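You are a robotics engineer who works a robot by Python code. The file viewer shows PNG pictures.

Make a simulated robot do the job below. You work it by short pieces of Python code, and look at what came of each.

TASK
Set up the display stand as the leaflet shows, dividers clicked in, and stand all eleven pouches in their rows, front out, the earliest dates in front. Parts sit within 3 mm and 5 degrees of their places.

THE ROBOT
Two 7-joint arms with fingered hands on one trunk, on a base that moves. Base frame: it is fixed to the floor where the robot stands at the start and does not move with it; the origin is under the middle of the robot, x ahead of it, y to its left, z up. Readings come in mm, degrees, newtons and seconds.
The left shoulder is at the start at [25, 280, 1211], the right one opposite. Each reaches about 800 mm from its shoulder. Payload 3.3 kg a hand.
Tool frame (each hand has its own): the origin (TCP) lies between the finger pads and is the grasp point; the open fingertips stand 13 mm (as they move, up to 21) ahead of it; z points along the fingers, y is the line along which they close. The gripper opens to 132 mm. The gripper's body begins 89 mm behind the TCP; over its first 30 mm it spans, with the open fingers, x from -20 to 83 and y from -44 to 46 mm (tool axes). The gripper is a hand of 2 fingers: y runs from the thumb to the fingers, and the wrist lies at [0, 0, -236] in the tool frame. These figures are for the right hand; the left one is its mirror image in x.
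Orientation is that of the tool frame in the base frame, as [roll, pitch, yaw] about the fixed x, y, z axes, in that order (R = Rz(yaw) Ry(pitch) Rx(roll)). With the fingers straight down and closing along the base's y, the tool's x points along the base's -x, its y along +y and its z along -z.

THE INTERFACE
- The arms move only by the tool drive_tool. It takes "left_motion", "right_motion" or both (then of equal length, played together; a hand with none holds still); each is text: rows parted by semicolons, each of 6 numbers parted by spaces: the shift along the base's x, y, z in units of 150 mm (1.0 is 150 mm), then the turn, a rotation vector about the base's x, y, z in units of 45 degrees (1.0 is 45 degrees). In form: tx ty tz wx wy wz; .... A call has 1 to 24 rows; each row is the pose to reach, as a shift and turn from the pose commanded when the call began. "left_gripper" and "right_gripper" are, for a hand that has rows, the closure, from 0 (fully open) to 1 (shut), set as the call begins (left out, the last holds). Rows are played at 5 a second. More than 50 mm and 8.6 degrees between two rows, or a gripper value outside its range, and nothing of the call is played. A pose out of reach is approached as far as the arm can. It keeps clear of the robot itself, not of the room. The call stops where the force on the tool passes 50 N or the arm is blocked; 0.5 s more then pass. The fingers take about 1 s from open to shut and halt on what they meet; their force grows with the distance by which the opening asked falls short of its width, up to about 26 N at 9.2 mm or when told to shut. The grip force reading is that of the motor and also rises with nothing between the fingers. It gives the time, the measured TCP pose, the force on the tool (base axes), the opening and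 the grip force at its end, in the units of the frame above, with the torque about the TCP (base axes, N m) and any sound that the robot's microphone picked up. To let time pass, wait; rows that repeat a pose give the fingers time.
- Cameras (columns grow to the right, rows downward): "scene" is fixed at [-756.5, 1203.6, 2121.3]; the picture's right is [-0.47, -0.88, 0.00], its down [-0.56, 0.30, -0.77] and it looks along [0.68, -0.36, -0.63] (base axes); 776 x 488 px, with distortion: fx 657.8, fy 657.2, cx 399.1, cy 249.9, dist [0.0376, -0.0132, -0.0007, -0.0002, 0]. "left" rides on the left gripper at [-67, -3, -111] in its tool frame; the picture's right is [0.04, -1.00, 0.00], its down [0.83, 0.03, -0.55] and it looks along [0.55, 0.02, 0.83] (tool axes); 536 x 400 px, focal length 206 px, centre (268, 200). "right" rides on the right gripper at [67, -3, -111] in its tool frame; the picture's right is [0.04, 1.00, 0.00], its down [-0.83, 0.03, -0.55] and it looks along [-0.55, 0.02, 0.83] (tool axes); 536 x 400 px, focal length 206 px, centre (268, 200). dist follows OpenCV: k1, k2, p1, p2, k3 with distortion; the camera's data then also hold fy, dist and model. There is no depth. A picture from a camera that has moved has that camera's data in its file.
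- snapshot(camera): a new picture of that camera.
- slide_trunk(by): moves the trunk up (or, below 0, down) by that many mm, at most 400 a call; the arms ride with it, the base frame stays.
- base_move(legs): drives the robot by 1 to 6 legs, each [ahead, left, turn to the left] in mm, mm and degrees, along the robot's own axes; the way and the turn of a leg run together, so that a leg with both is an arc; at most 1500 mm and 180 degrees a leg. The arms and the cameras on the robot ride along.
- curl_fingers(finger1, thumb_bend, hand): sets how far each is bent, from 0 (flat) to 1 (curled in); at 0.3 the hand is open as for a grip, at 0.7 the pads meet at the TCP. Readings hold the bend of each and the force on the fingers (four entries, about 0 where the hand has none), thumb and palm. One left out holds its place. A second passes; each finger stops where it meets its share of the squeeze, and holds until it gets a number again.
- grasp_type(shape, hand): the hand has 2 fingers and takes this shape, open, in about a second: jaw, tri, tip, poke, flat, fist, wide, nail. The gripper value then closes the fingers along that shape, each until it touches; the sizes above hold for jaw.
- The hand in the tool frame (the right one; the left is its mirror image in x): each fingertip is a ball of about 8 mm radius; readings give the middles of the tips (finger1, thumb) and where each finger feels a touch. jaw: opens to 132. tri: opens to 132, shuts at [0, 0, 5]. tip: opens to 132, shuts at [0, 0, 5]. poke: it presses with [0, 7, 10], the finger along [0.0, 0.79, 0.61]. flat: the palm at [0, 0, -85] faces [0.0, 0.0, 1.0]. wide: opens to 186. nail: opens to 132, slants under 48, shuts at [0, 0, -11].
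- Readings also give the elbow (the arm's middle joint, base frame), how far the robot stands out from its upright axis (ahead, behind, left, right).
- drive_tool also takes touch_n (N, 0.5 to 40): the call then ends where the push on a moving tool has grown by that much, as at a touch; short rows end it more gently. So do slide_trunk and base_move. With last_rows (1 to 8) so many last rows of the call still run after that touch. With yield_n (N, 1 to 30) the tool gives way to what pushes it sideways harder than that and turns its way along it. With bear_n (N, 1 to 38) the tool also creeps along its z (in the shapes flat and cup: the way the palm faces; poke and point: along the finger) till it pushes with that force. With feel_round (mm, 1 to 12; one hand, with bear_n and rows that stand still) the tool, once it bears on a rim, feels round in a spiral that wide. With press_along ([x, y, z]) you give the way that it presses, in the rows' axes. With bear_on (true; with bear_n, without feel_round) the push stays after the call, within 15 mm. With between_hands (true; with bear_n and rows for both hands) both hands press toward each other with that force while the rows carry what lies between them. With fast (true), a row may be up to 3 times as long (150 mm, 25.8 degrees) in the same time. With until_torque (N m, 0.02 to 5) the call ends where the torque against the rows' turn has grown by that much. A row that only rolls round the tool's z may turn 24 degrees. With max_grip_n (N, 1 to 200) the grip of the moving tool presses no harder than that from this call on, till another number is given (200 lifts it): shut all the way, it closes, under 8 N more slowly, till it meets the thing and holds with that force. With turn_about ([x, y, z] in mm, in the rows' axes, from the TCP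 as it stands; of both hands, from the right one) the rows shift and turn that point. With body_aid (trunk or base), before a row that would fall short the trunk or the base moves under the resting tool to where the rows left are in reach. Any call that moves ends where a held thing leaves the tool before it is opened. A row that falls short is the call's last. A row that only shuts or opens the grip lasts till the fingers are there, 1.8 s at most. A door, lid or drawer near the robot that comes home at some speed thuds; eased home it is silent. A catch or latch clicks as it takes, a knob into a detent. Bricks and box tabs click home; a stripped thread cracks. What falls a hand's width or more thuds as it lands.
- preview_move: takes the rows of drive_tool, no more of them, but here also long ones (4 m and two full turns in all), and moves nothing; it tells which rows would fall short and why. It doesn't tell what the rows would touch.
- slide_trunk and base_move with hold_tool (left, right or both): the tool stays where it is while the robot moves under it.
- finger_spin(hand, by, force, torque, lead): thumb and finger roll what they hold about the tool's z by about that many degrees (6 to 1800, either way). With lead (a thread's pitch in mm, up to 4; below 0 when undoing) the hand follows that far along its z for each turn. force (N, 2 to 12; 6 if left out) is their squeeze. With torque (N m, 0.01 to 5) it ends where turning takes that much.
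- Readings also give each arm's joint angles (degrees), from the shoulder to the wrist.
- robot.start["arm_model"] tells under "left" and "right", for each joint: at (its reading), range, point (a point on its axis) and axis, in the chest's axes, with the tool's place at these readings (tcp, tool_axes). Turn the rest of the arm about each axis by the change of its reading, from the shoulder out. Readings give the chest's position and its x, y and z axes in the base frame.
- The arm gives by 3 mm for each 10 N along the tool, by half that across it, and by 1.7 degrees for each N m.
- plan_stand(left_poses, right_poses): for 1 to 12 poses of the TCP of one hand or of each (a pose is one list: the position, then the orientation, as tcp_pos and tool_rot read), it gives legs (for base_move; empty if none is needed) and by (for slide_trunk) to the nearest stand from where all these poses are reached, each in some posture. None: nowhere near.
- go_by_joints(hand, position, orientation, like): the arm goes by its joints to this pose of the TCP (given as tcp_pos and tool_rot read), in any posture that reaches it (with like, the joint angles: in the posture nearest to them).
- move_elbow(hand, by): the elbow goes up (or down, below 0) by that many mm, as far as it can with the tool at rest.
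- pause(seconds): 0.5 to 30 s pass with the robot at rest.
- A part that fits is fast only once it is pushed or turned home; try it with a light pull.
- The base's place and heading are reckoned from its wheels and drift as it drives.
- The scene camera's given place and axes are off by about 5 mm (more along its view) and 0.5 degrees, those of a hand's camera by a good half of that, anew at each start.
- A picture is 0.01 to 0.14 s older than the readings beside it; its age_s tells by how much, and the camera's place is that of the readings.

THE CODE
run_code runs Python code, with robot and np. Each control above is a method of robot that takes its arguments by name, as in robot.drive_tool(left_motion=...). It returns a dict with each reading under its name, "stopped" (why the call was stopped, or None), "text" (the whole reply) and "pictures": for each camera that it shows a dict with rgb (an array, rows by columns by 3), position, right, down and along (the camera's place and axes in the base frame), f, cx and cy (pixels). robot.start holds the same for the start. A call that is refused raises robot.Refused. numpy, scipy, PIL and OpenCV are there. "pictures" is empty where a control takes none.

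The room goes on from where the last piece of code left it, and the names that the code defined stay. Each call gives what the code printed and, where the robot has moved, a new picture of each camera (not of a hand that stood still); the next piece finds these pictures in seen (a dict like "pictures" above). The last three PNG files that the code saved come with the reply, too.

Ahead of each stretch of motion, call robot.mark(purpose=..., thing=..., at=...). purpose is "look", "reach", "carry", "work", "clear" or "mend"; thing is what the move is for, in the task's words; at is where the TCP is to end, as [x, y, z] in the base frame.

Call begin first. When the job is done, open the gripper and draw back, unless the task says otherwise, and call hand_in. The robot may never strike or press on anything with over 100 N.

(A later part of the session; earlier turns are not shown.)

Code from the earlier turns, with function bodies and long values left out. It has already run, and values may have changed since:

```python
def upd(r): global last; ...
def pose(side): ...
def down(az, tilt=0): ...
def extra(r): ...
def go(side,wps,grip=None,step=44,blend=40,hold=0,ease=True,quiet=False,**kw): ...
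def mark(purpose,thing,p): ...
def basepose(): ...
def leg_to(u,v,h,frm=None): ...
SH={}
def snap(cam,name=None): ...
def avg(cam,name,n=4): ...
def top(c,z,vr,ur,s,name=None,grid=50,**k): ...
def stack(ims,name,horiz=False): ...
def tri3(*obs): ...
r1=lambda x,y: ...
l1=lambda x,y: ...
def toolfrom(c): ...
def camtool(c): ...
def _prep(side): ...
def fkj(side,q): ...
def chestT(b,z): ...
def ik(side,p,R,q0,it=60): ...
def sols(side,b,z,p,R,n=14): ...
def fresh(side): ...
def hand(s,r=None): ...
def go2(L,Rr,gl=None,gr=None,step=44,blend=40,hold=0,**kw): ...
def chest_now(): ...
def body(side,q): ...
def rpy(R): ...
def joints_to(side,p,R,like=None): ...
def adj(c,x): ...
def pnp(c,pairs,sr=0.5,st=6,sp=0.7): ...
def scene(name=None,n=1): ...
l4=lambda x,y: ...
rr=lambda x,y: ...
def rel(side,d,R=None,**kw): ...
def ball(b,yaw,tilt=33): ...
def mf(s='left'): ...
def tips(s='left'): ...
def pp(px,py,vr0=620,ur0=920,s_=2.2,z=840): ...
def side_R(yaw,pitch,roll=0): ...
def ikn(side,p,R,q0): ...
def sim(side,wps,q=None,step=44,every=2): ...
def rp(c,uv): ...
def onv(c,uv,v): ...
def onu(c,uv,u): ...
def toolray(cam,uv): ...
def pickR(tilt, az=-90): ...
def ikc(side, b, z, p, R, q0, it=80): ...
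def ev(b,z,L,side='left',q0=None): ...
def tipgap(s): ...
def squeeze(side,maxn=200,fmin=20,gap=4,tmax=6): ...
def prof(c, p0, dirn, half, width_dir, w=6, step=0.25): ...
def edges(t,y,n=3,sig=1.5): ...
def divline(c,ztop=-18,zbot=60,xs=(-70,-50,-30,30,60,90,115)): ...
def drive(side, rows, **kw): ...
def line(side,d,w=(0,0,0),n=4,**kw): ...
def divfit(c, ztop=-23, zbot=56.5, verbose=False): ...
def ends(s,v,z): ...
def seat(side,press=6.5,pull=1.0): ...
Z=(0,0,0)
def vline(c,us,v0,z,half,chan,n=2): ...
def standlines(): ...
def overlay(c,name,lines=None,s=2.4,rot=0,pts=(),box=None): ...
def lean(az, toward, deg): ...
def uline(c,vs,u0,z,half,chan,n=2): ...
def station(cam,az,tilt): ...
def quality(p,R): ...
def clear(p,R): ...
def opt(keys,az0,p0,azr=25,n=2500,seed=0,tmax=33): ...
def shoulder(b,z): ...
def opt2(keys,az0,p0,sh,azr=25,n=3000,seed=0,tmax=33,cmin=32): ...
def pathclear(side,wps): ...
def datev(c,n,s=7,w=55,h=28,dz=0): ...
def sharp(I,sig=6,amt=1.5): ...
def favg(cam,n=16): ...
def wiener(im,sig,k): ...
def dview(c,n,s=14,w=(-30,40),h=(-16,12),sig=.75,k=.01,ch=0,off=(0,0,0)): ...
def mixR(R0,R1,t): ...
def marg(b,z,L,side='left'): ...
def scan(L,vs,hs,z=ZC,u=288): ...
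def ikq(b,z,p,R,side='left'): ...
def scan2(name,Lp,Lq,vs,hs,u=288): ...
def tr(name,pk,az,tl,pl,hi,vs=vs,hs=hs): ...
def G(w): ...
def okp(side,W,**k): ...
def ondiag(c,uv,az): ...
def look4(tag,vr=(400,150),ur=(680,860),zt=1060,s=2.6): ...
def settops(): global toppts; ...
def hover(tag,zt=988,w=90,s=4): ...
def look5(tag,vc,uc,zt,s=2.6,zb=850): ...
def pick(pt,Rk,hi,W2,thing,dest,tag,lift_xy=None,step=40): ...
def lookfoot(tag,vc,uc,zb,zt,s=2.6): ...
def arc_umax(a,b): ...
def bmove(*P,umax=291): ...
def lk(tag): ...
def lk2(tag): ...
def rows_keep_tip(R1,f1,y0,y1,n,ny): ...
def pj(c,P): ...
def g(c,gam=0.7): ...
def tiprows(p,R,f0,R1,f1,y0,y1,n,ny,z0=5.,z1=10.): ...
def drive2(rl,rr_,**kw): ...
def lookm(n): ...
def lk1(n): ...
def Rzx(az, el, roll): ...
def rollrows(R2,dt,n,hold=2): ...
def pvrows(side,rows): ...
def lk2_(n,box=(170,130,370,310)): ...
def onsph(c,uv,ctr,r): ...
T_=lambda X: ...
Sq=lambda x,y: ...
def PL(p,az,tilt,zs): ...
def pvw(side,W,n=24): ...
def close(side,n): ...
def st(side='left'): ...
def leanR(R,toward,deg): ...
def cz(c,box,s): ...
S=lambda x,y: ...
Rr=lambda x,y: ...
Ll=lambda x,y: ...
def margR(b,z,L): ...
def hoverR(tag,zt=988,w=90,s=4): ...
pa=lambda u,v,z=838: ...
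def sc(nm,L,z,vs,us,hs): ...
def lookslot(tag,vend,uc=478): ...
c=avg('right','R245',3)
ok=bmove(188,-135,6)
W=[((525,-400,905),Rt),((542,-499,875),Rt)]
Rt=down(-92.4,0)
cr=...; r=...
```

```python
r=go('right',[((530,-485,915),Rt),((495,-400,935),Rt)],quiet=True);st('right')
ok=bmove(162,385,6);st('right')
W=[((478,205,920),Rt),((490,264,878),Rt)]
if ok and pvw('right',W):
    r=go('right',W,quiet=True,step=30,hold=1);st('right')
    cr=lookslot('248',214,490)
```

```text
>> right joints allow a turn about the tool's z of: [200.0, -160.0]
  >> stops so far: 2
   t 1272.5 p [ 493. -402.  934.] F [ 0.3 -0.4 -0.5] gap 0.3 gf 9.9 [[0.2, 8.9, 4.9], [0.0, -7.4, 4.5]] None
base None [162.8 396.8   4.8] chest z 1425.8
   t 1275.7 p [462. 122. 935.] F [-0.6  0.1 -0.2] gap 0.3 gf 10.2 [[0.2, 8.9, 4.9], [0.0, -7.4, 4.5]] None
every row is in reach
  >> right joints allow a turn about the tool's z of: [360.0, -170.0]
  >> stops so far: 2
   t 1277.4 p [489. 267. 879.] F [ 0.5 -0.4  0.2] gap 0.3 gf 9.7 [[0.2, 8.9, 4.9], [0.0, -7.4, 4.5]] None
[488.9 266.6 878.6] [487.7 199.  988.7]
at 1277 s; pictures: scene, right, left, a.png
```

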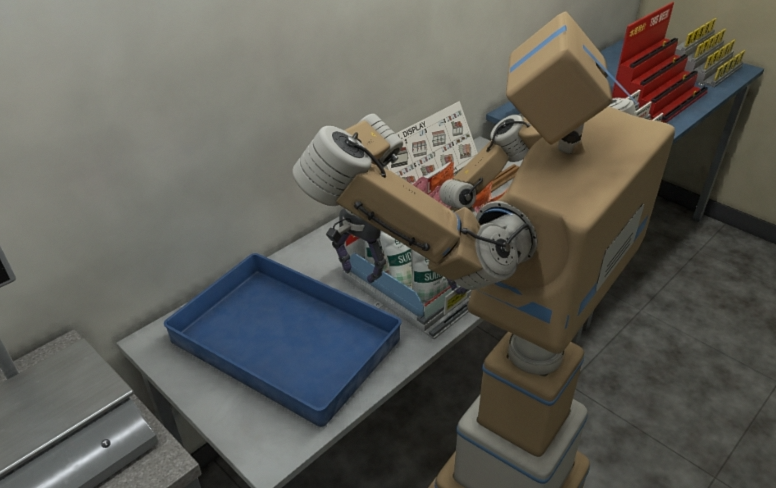

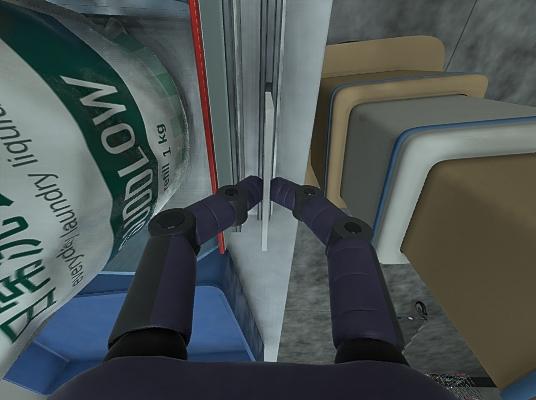

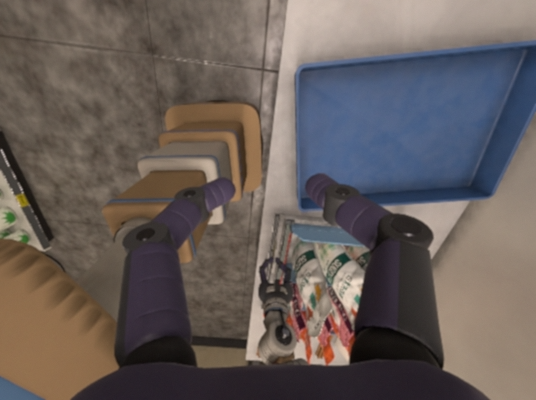

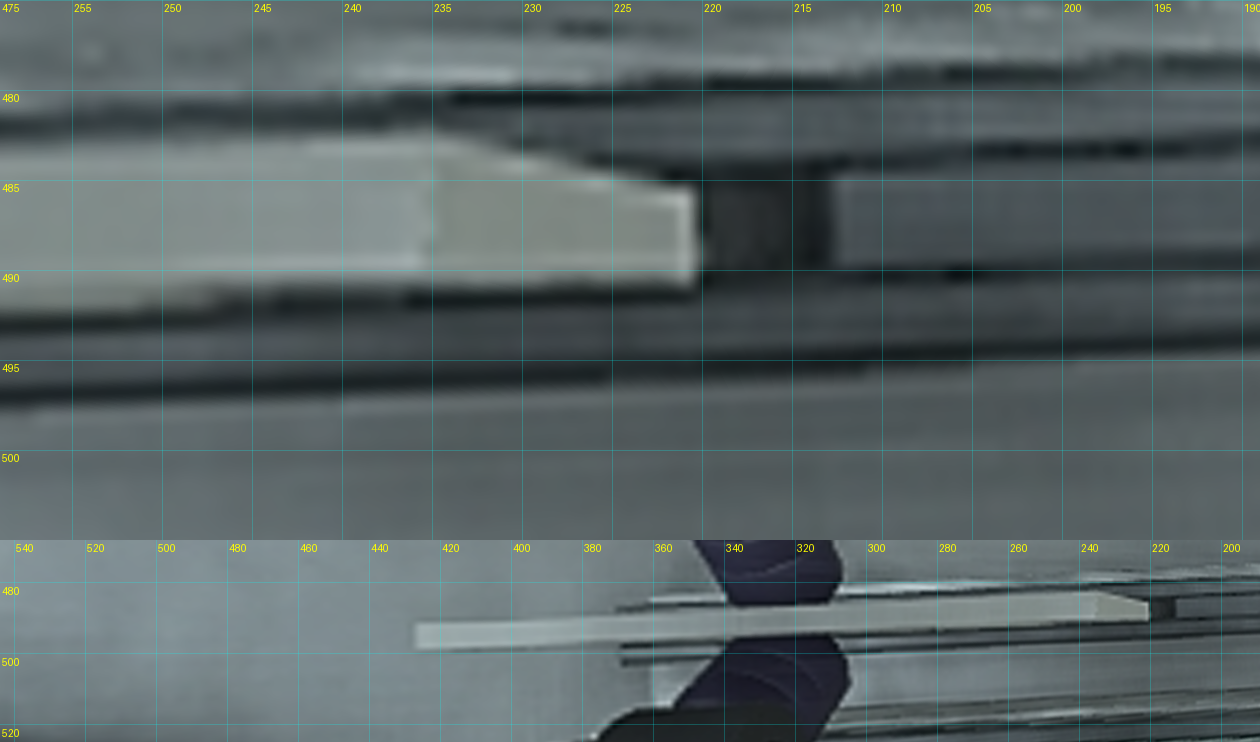

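```python
r=drive('right',[((-0.2,-1.4,-8),Z),((-0.4,-2.8,-18),Z),((-0.4,-2.8,-26),Z),((-0.4,-2.8,-26),Z)],touch_n=4);st('right')
cr=lookslot('249',214,490)
```

```text
>> right joints allow a turn about the tool's z of: [360.0, -170.0]
  >> stops so far: 2
t 1278.8 stopped: None {}
right p [488.7 261.3 851.5] z [-0.002, 0.0, -1.0] x [-0.04, -0.999, -0.0] F [-0.7  0.4 -0.7] M [0.03, 0.0, 0.01] w 0.8 gf 10.0 
   q [60.6, 12.6, -113.0, 74.7, -54.2, -20.4, -21.2] elbow [ 455.4   98.2 1276.7]
   t 1278.8 p [489. 261. 852.] F [-0.7  0.4 -0.7] gap 0.3 gf 10.0 [[0.2, 8.9, 4.9], [0.0, -7.4, 4.5]] None
[488.7 261.3 851.5] [489.2 195.5 962.9]
at 1279 s; pictures: scene, right, a.png
```

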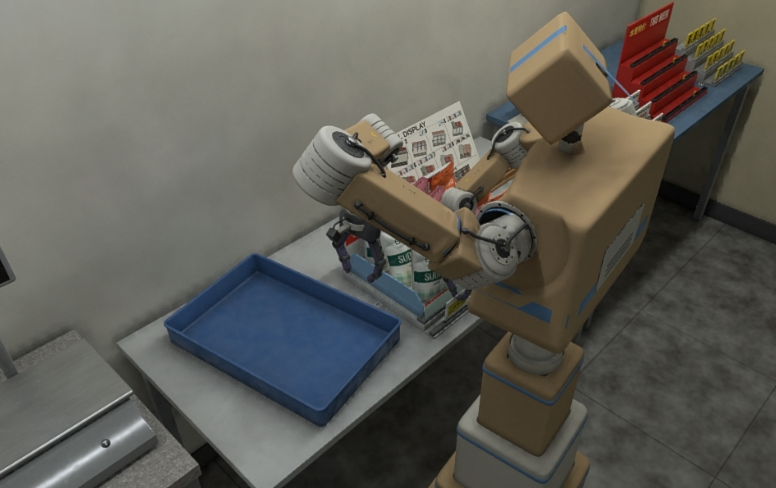

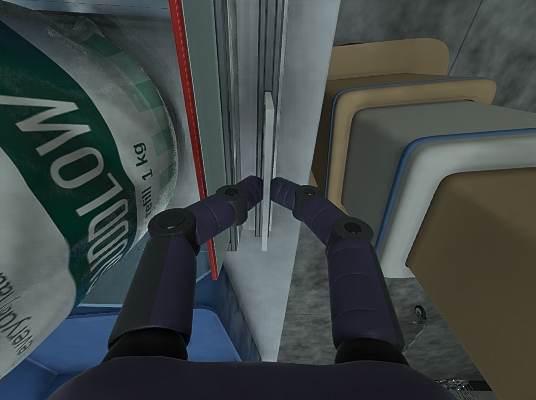

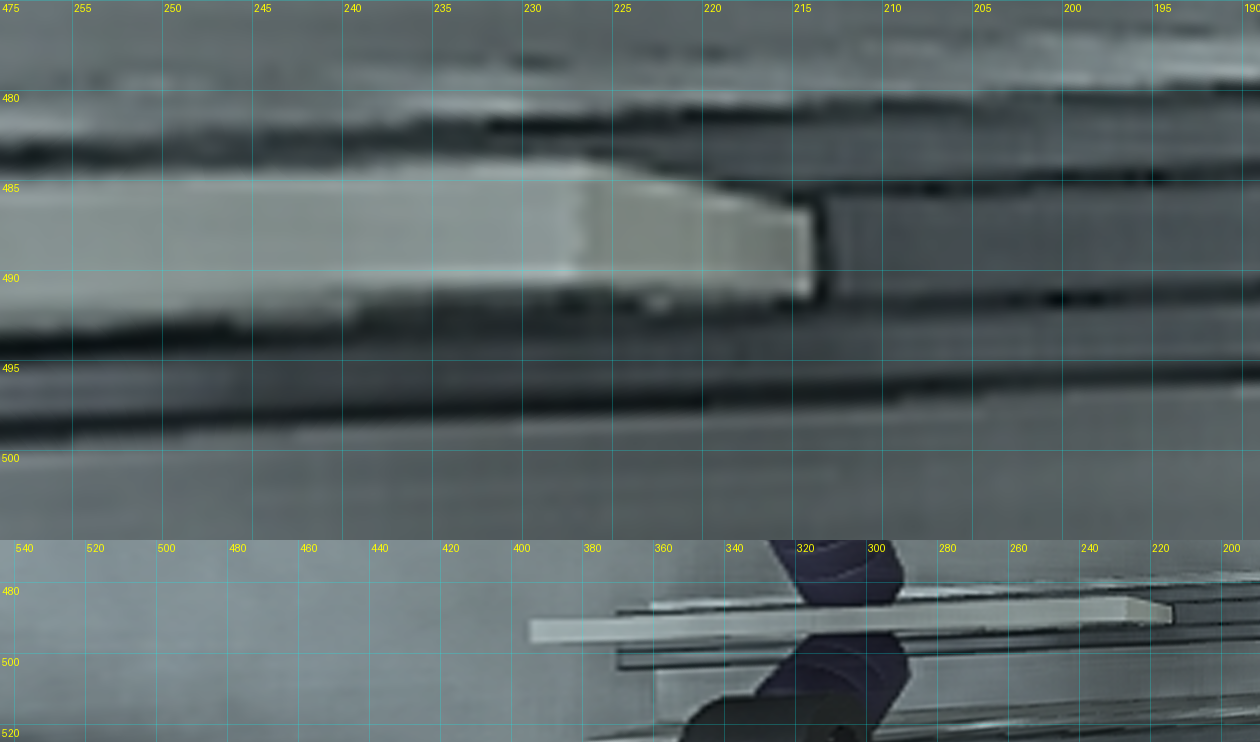

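```python
mark('work','white price tag',(489,263,832))
rows=[((0.2,1.2,-1),Z),((0.2,1.3,-3),Z)]+[((0.2+min(k,5)*0.2,1.3,-3-2*k),Z) for k in range(1,12)]
r=drive('right',rows,touch_n=9,max_grip_n=16);st('right')
cr=lookslot('250',214,490)
stack([cz(SH['R249'],(235,80,300,275),4.5),cz(cr,(235,80,300,275),4.5)],'b.png',True);
```

```text
>> right joints allow a turn about the tool's z of: [350.0, -170.0]
  >> stops so far: 2
  >> stopped in row 13 (right hand): the force on the tool changed by as much as was asked; the commanded pose now lies on the row's line, as far along as the tool got
t 1281.9 stopped: stopped in row 13 (right hand): the force on the tool changed by as much as was asked; the commanded pose now lies on the row's line, as far along as the tool got {}
right p [490.7 264.4 834.3] z [-0.002, 0.0, -1.0] x [-0.04, -0.999, -0.0] F [ 0.2 -1.5  2.3] M [0.01, 0.04, 0.04] w 0.6 gf 16.4 
   q [58.6, 10.6, -113.8, 68.9, -51.7, -18.9, -24.2] elbow [ 451.4  110.2 1265.6]
   t 1281.9 p [491. 264. 834.] F [ 0.2 -1.5  2.3] gap -1.1 gf 16.4 [[0.2, 8.9, 4.9], [0.3, -6.0, 4.5]] stopped in row 13 (right hand): the force on the tool changed by as much as was asked; the commanded pose now lies on the row's line, as far along as the tool got
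[490.7 264.4 834.3] [490.8 197.6 945.4]
at 1282 s; pictures: scene, right, a.png, b.png
```

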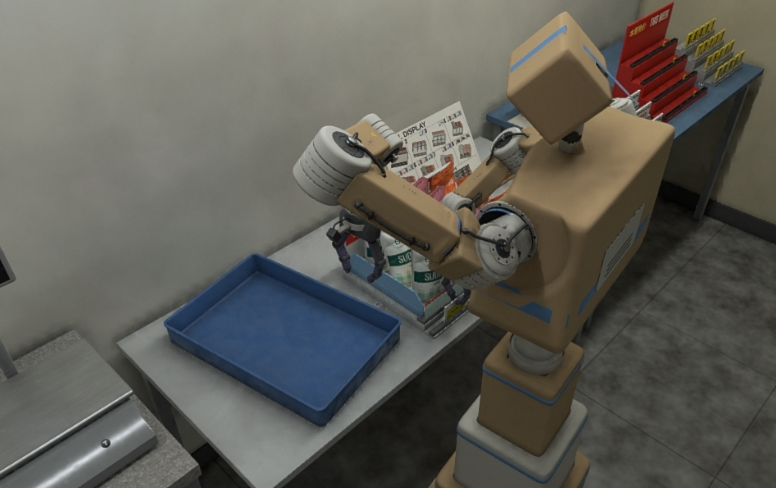

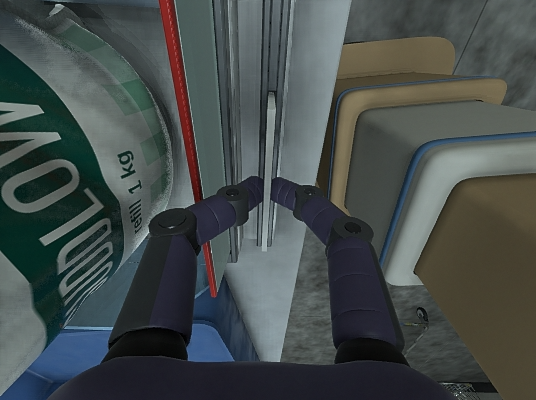

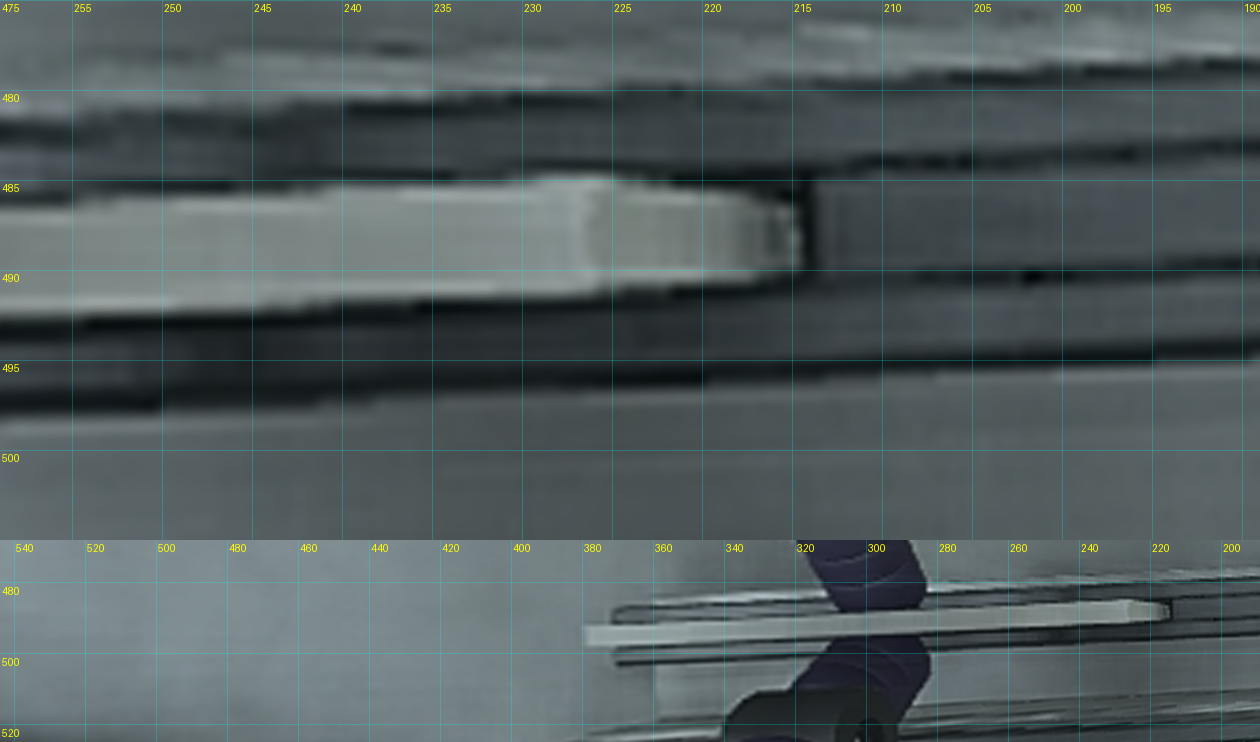

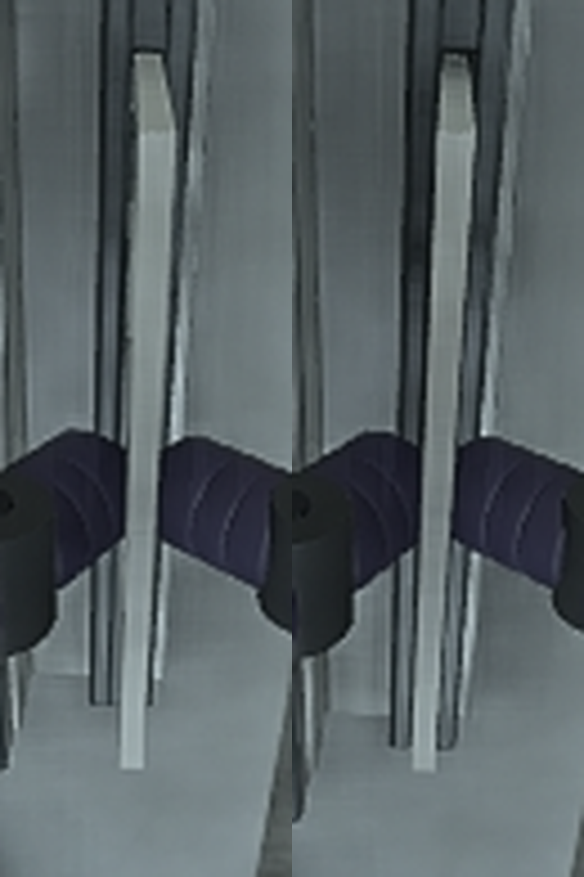

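```python
r=drive('right',[((-0.8,0,-1*k),Z) for k in range(1,10)],touch_n=13,max_grip_n=20);st('right')
cr=lookslot('251',214,490)
stack([cz(SH['R250'],(235,80,300,275),4.5),cz(cr,(235,80,300,275),4.5)],'b.png',True);
```

```text
>> right joints allow a turn about the tool's z of: [350.0, -170.0]
  >> stops so far: 2
  >> stopped in row 7 (right hand): the force on the tool changed by as much as was asked; the commanded pose now lies on the row's line, as far along as the tool got
t 1283.8 stopped: stopped in row 7 (right hand): the force on the tool changed by as much as was asked; the commanded pose now lies on the row's line, as far along as the tool got {}
right p [490.6 263.9 834. ] z [-0.002, 0.0, -1.0] x [-0.04, -0.999, -0.0] F [-0.5 -1.7  5.1] M [-0.04, -0.01, -0.02] w 1.2 gf 20.3 
   q [58.4, 10.6, -113.8, 68.9, -51.6, -19.1, -24.3] elbow [ 451.4  110.2 1265.6]
   t 1283.8 p [491. 264. 834.] F [-0.5 -1.7  5.1] gap -2.8 gf 20.3 [[-0.1, 7.2, 4.3], [0.1, -5.9, 2.7]] stopped in row 7 (right hand): the force on the tool changed by as much as was asked; the commanded pose now lies on the row's line, as far along as the tool got
[490.6 263.9 834. ] [491.  197.7 944.8]
at 1284 s; pictures: scene, a.png, b.png
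```

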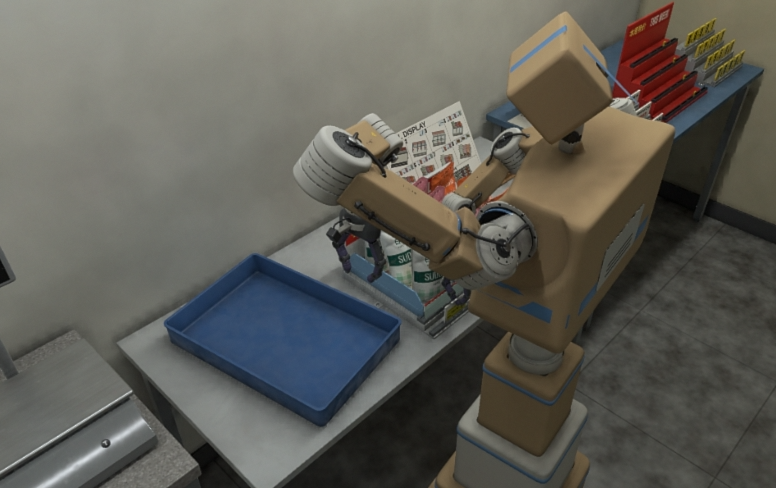

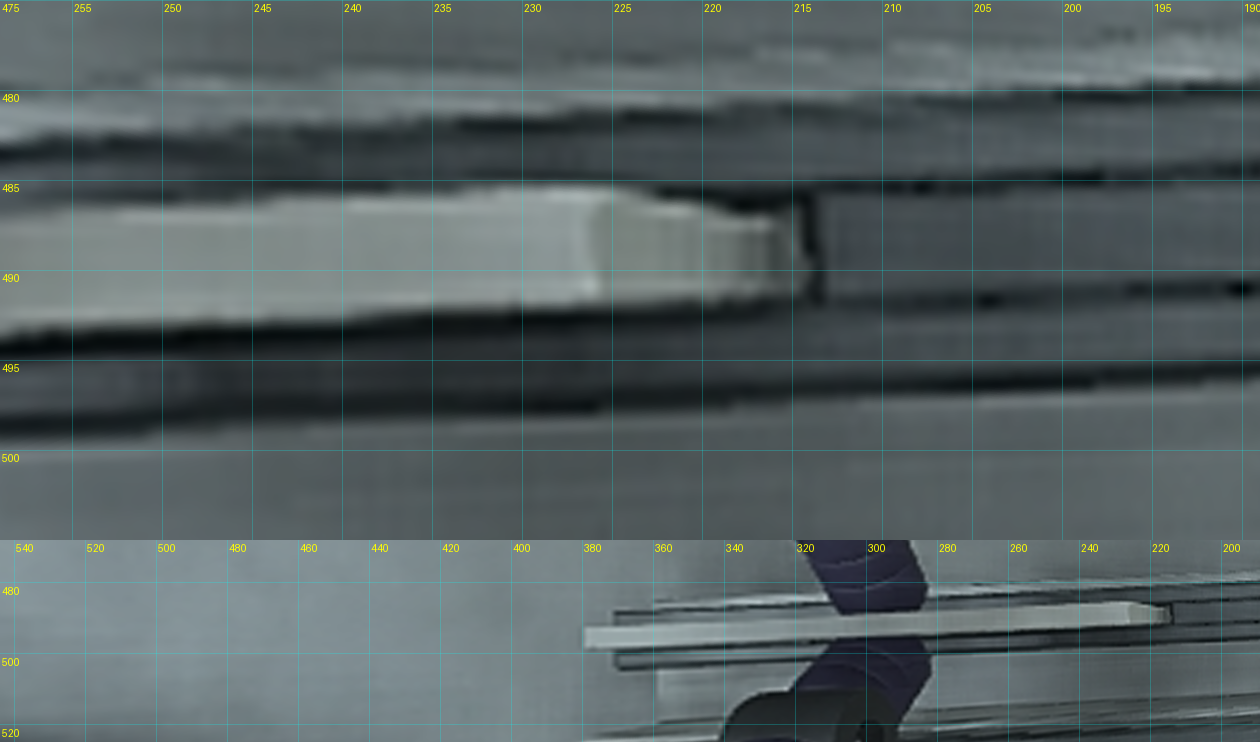

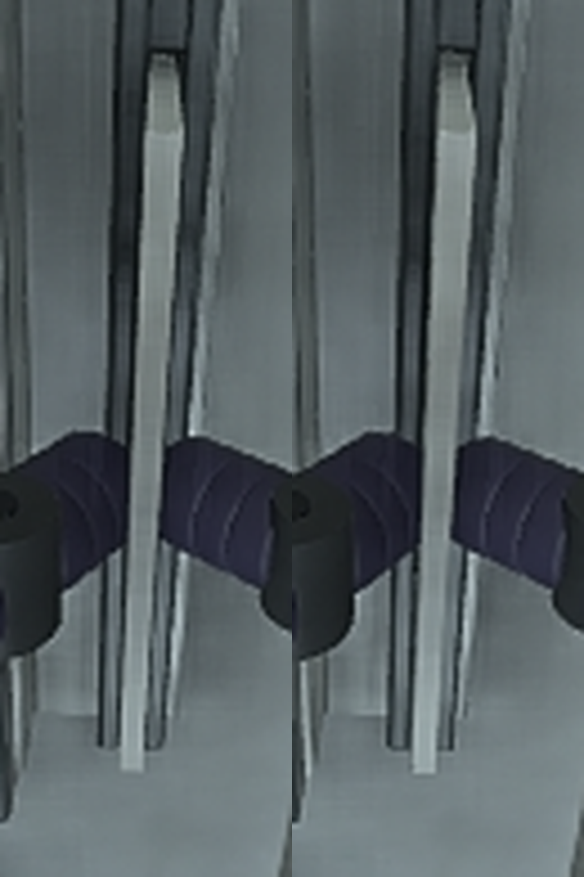

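```python
mark('clear','white price tag',(486,250,900))
r=drive('right',[((0,0,1),Z),((0,0,1),Z),((0,0,1.5),Z),((0,0,2),Z)],right_gripper=G(10));st('right')
cr=avg('right','R252',4);print(cr['position'])
stack([top(cr,837,(325,195),(474,504),10,None,5),top(cr,778,(325,195),(474,504),10,None,5)],'a.png');
```

```text
>> right joints allow a turn about the tool's z of: [350.0, -170.0]
  >> stops so far: 2
t 1285.0 stopped: None {}
right p [489.  265.6 834.6] z [-0.002, 0.0, -1.0] x [-0.04, -0.999, -0.0] F [ 0.8 -0.2 -1.1] M [-0.0, -0.01, 0.0] w 10.6 gf 0.1 
   q [58.5, 10.7, -113.7, 69.4, -51.7, -19.4, -24.0] elbow [ 451.4  110.2 1265.6]
   t 1285.0 p [489. 266. 835.] F [ 0.8 -0.2 -1.1] gap 8.5 gf 0.1 [[0.7, 12.4, 5.0], [0.4, -12.1, 4.8]] None
[489.1 197.7 945.1]
at 1285 s; pictures: scene, right, a.png
```

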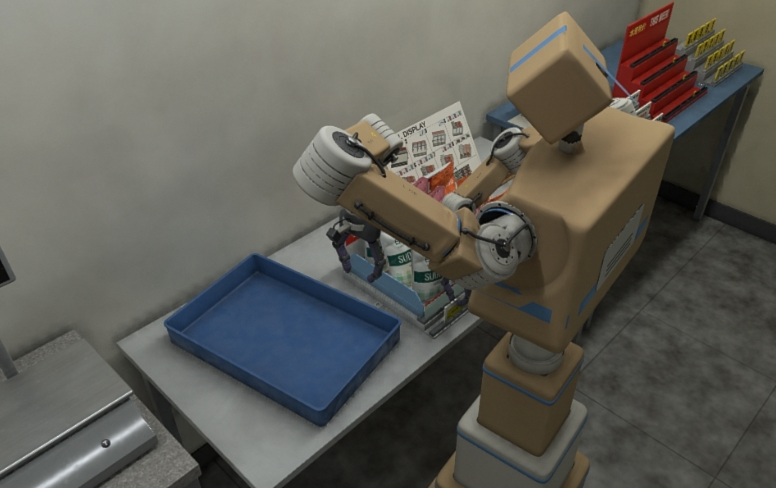

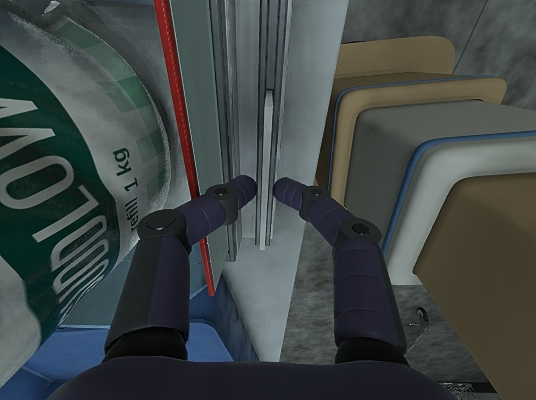

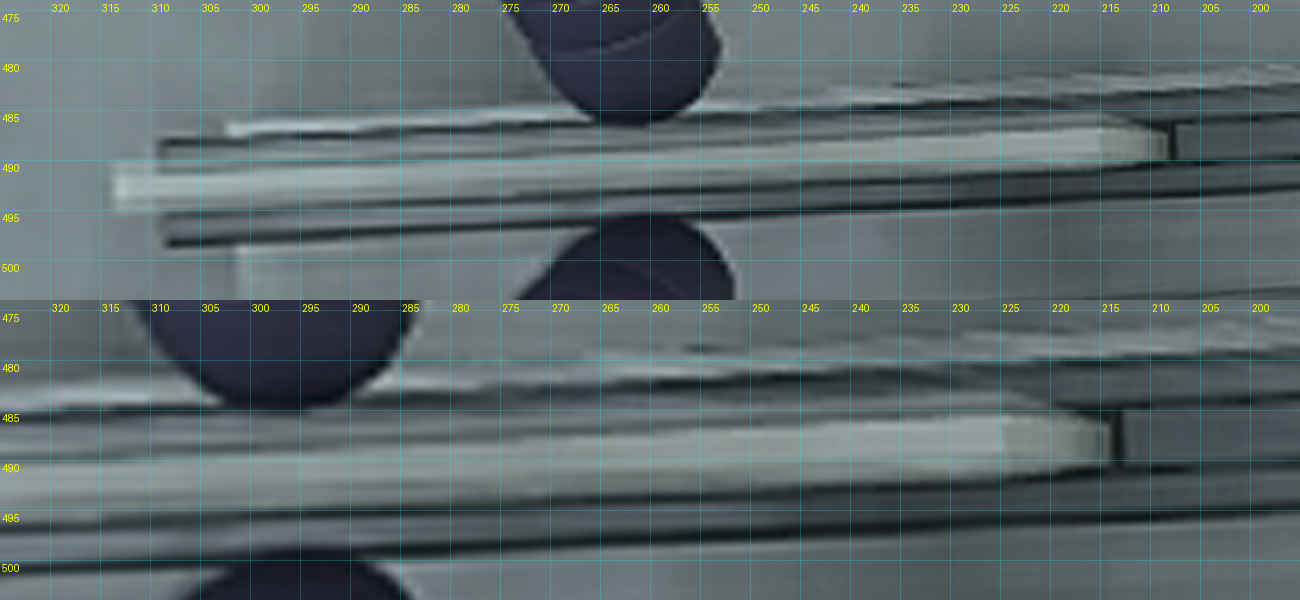

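```python
r=upd(robot.pause(seconds=1.0))
cs_=[snap('right') for _ in range(3)]
stack([top(c,837,(325,195),(478,502),10,None,5) for c in cs_],'a.png');
```

```text
at 1286 s; pictures: scene, a.png
```

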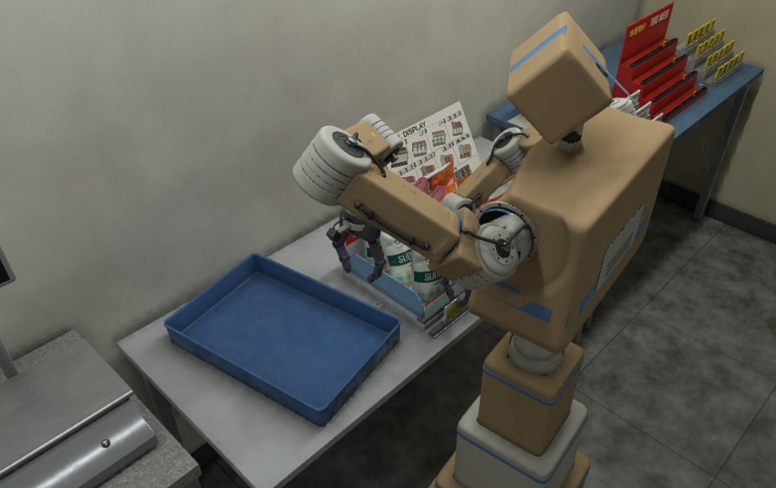

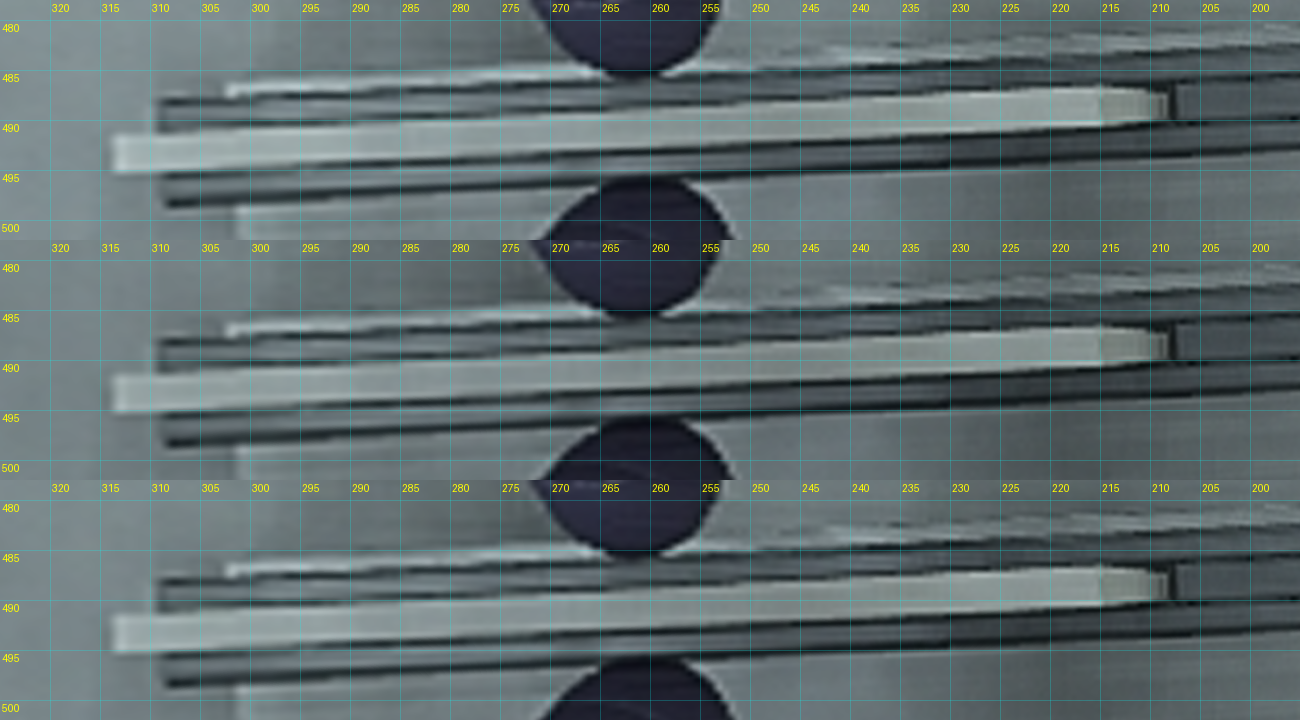

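```python
r=drive('right',[((0,0,5),Z),((0,0,14),Z),((0,0,30),Z),((-3,-5,52),Z),((-8,-20,72),Z)]);st('right')
c=avg('right','R253',2)
A=top(c,837,(325,195),(474,504),7,'b.png',5)
mark('reach','pink price tag',(594,-510,834))
ok=bmove(192,-135,6);st('right')
W=[((560,-410,910),Rt),((593,-510,875),Rt)]
if ok and pvw('right',W):
    r=go('right',W,quiet=True,grip=G(26),hold=1);st('right')
    cr=avg('right','R254',3);p,R=pose('right');print(p.round(1),cr['position'])
    top(cr,838,(-447,-577),(560,625),9,'a.png',10,marks=[(p[1],p[0])])
```

```text
>> right joints allow a turn about the tool's z of: [200.0, -170.0]
  >> stops so far: 2
t 1287.8 stopped: None {}
right p [481.8 244.1 906.9] z [0.0, 0.002, -1.0] x [-0.04, -0.999, -0.002] F [-0.7 -0.2 -0.2] M [-0.02, 0.01, 0.0] w 10.6 gf 0.0 
   q [66.2, 20.0, -109.1, 91.4, -62.8, -23.2, -13.1] elbow [ 467.    63.9 1304.2]
   t 1287.8 p [482. 244. 907.] F [-0.7 -0.2 -0.2] gap 10.3 gf 0.0 [[-0.2, 12.4, 5.0], [0.2, -13.9, 4.4]] None
base None [ 190.8 -139.3    6.1] chest z 1425.9
   t 1291.3 p [ 515. -281.  906.] F [-0.8  0.2  0.2] gap 10.3 gf 0.0 [[-0.2, 12.4, 5.0], [0.2, -13.9, 4.4]] None
every row is in reach
  >> right joints allow a turn about the tool's z of: [360.0, -130.0]
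  >> stops so far: 2
   t 1293.7 p [ 593. -510.  877.] F [ 0.1 -1.5  0.2] gap 26.3 gf 0.1 [[0.2, 20.1, 5.0], [-0.6, -22.2, 5.5]] None
[ 593.  -509.6  876.8] [ 592.9 -575.6  987.2]
at 1294 s; pictures: scene, right, left, b.png, a.png
```

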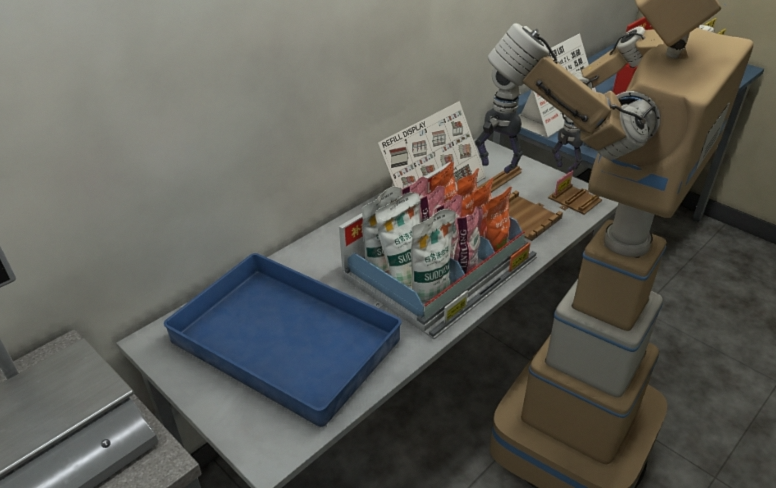

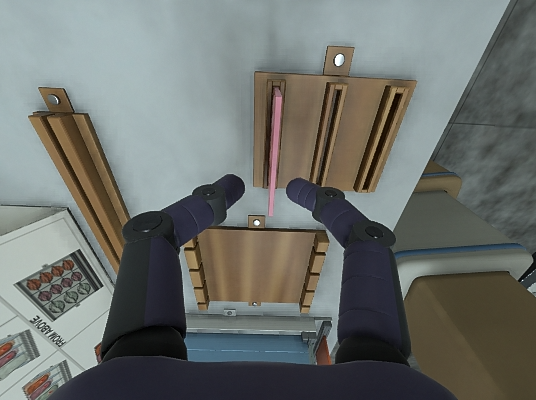

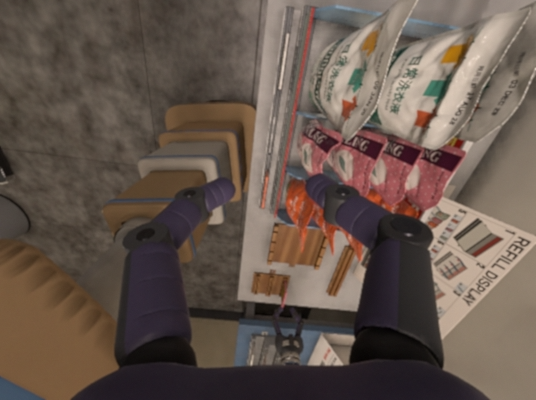

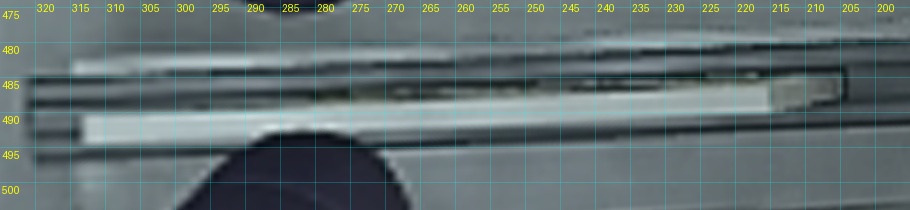

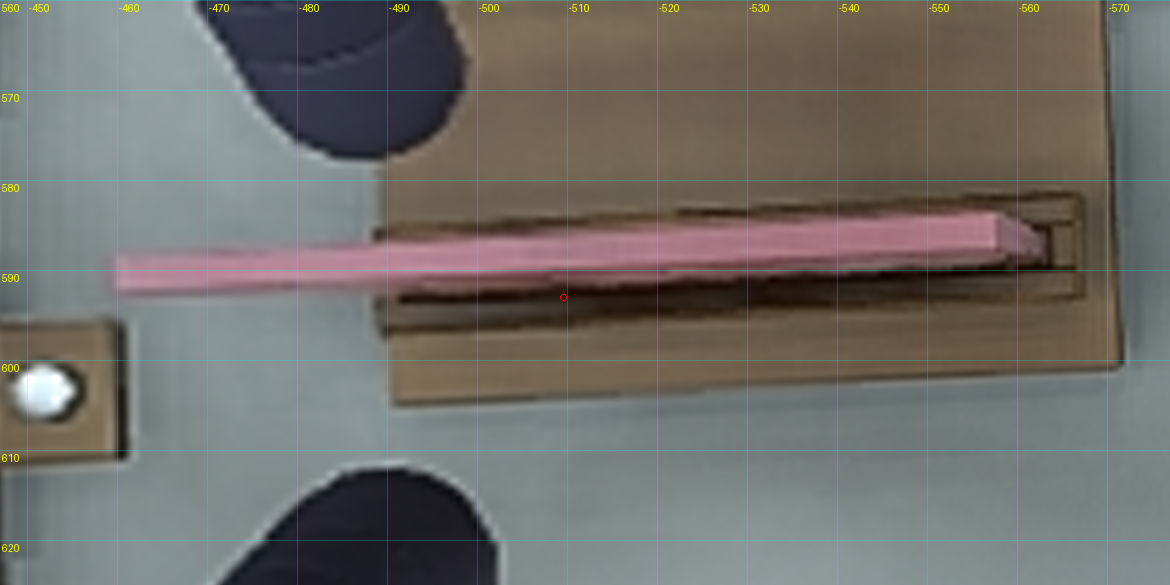

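```python
Rt=down(-92.8,0)
r=go('right',[((587.5,-508.7,858),Rt),((587.3,-508.7,834),Rt)],step=8,quiet=True,touch_n=3,hold=1);st('right')
if not r['stopped']:
    close('right',10)
    c0=avg('right','R255a',2);zpick=c0['position'][2];print(c0['position'])
    mark('carry','pink price tag',(482,100,833))
    r=go('right',[((587.3,-508.7,872),Rt)],step=8,quiet=True,touch_n=8);st('right')
    cr=avg('right','R255',3)
    stack([cz(c0,(200,60,340,290),3.8),cz(cr,(200,60,340,290),3.8)],'a.png',True);
```

```text
>> right joints allow a turn about the tool's z of: [360.0, -130.0]
  >> stops so far: 2
   t 1296.0 p [ 587. -508.  833.] F [ 0.6 -0.4 -0.7] gap 26.3 gf 0.1 [[0.2, 20.1, 5.0], [-0.6, -22.2, 5.5]] None
closed 1297.7 gap -1.1 gf 10.2 [[-0.4, 8.0, 4.2], [0.1, -6.9, 4.0]] [-0.1  0.  -0. ]
[ 587.5 -575.4  944.2]
  >> right joints allow a turn about the tool's z of: [360.0, -130.0]
  >> stops so far: 2
   t 1300.1 p [ 587. -509.  873.] F [-0.1 -0.1  0.3] gap -1.1 gf 10.1 [[-0.4, 8.0, 4.2], [0.1, -6.9, 4.0]] None
at 1300 s; pictures: scene, right, a.png
```

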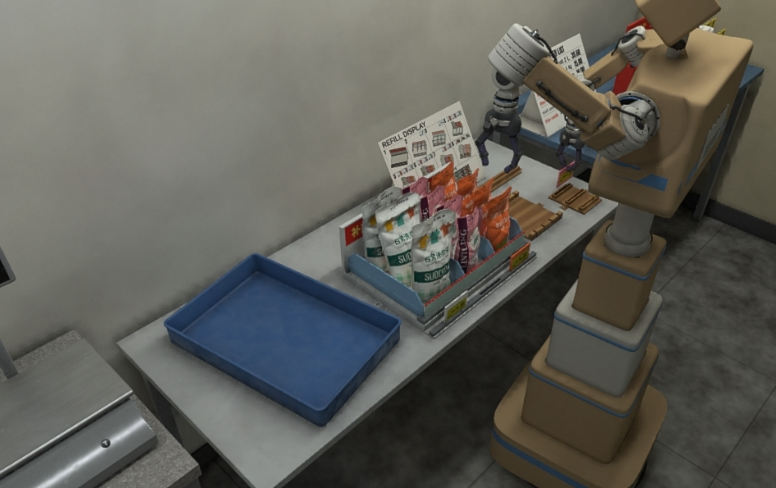

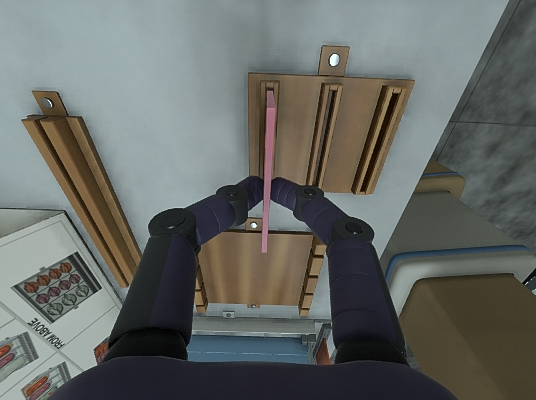

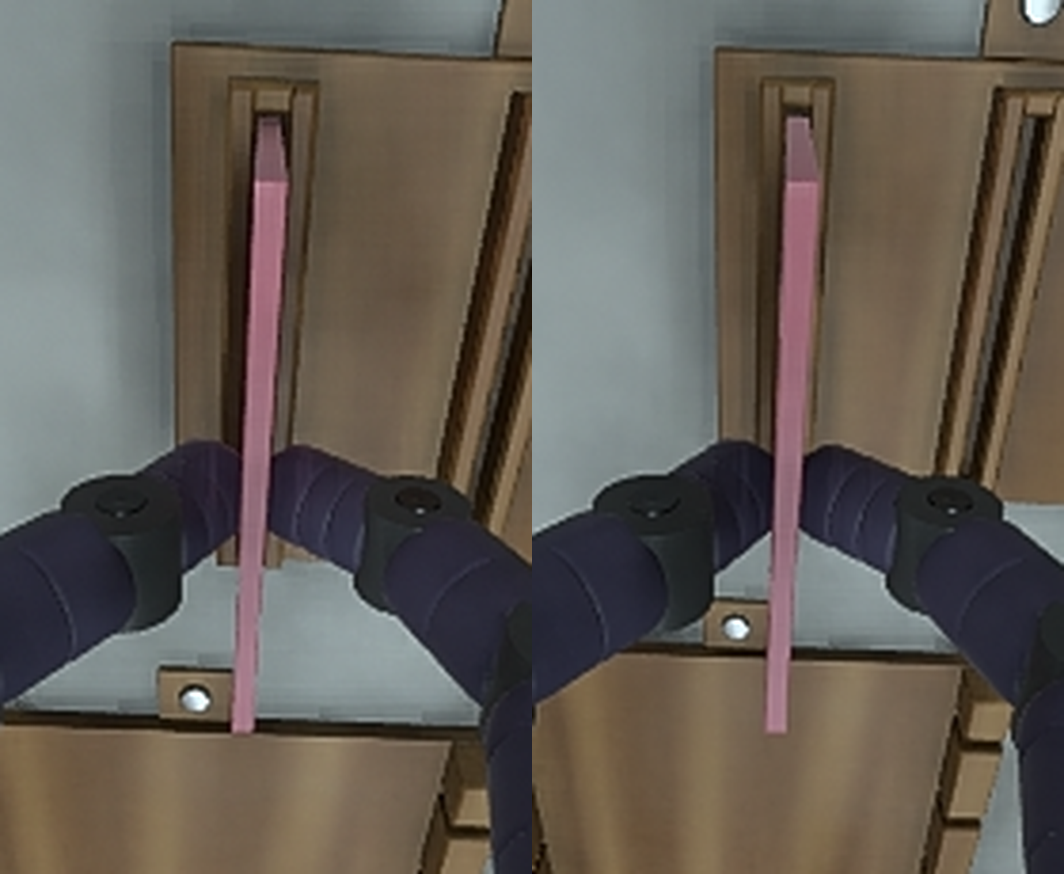

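```python
st('right'); print(basepose()); print(Rt)
```

```text
   t 1300.1 p [ 587. -509.  873.] F [-0.1 -0.1  0.3] gap -1.1 gf 10.1 [[-0.4, 8.0, 4.2], [0.1, -6.9, 4.0]] None
[ 190.8 -139.     6.1]
[[-0. -1.  0.]
 [-1.  0.  0.]
 [ 0.  0. -1.]]
at 1300 s; pictures: none, as the robot has not moved
```

```python
mark('carry','pink price tag',(481,100,833))
go('right',[((560,-485,915),Rt),((495,-400,935),Rt)])
bmove(160,225,6)
st('right'); print(basepose())
p,R=pose('right'); print(p,R)
```

```text
>> right joints allow a turn about the tool's z of: [200.0, -160.0]
  >> stops so far: 2
t 1301.9 stopped: None {}
right p [ 494.8 -401.2  934.6] z [-0.0, -0.005, -1.0] x [-0.051, -0.999, 0.005] F [ 0.3  0.6 -0.3] M [0.02, 0.02, -0.01] w 0.9 gf 10.1 
   q [69.2, 44.6, -110.7, 110.2, -60.8, -25.9, -19.2] elbow [ 468.5 -578.  1335.5]
base None [161.  222.7   6.2] chest z 1425.2
   t 1304.7 p [464. -38. 935.] F [-0.1 -0.4 -0.8] gap -1.1 gf 9.8 [[-0.4, 8.0, 4.2], [0.1, -6.9, 4.0]] None
[161.  222.7   6.2]
[464.5 -37.8 935.2] [[-0. -1. -0.]
 [-1.  0. -0.]
 [ 0.  0. -1.]]
at 1305 s; pictures: scene, right, left
```

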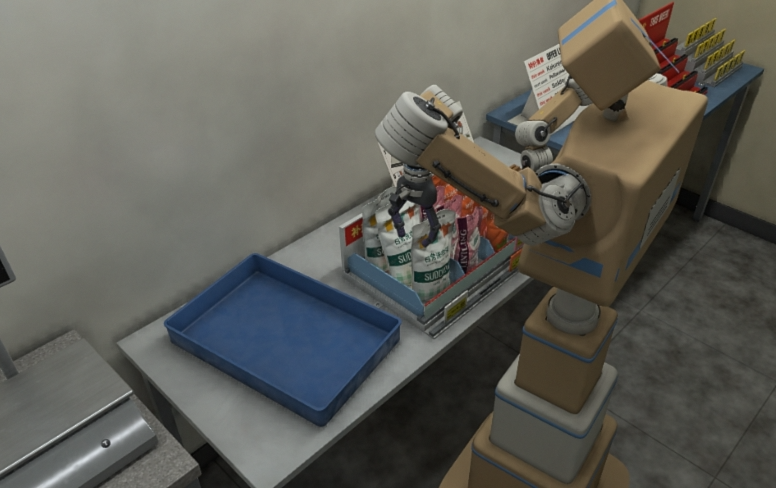

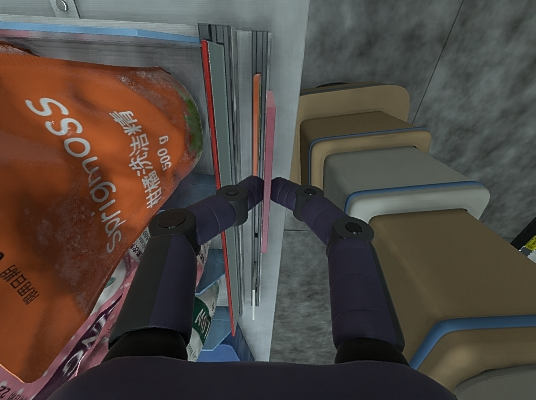

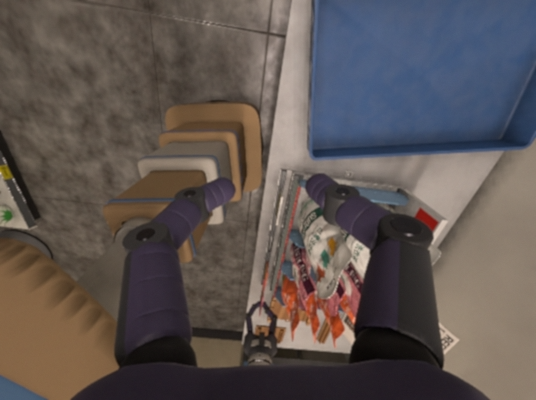

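```python
c=avg('right','R256',4);print(c['position'])
stack([top(c,778,(330,-130),(440,540),4,None,20),top(c,837,(330,-130),(440,540),4,None,20)],'a.png')
```

```text
[ 463.5 -104.3 1045.4]
at 1305 s; pictures: a.png
```

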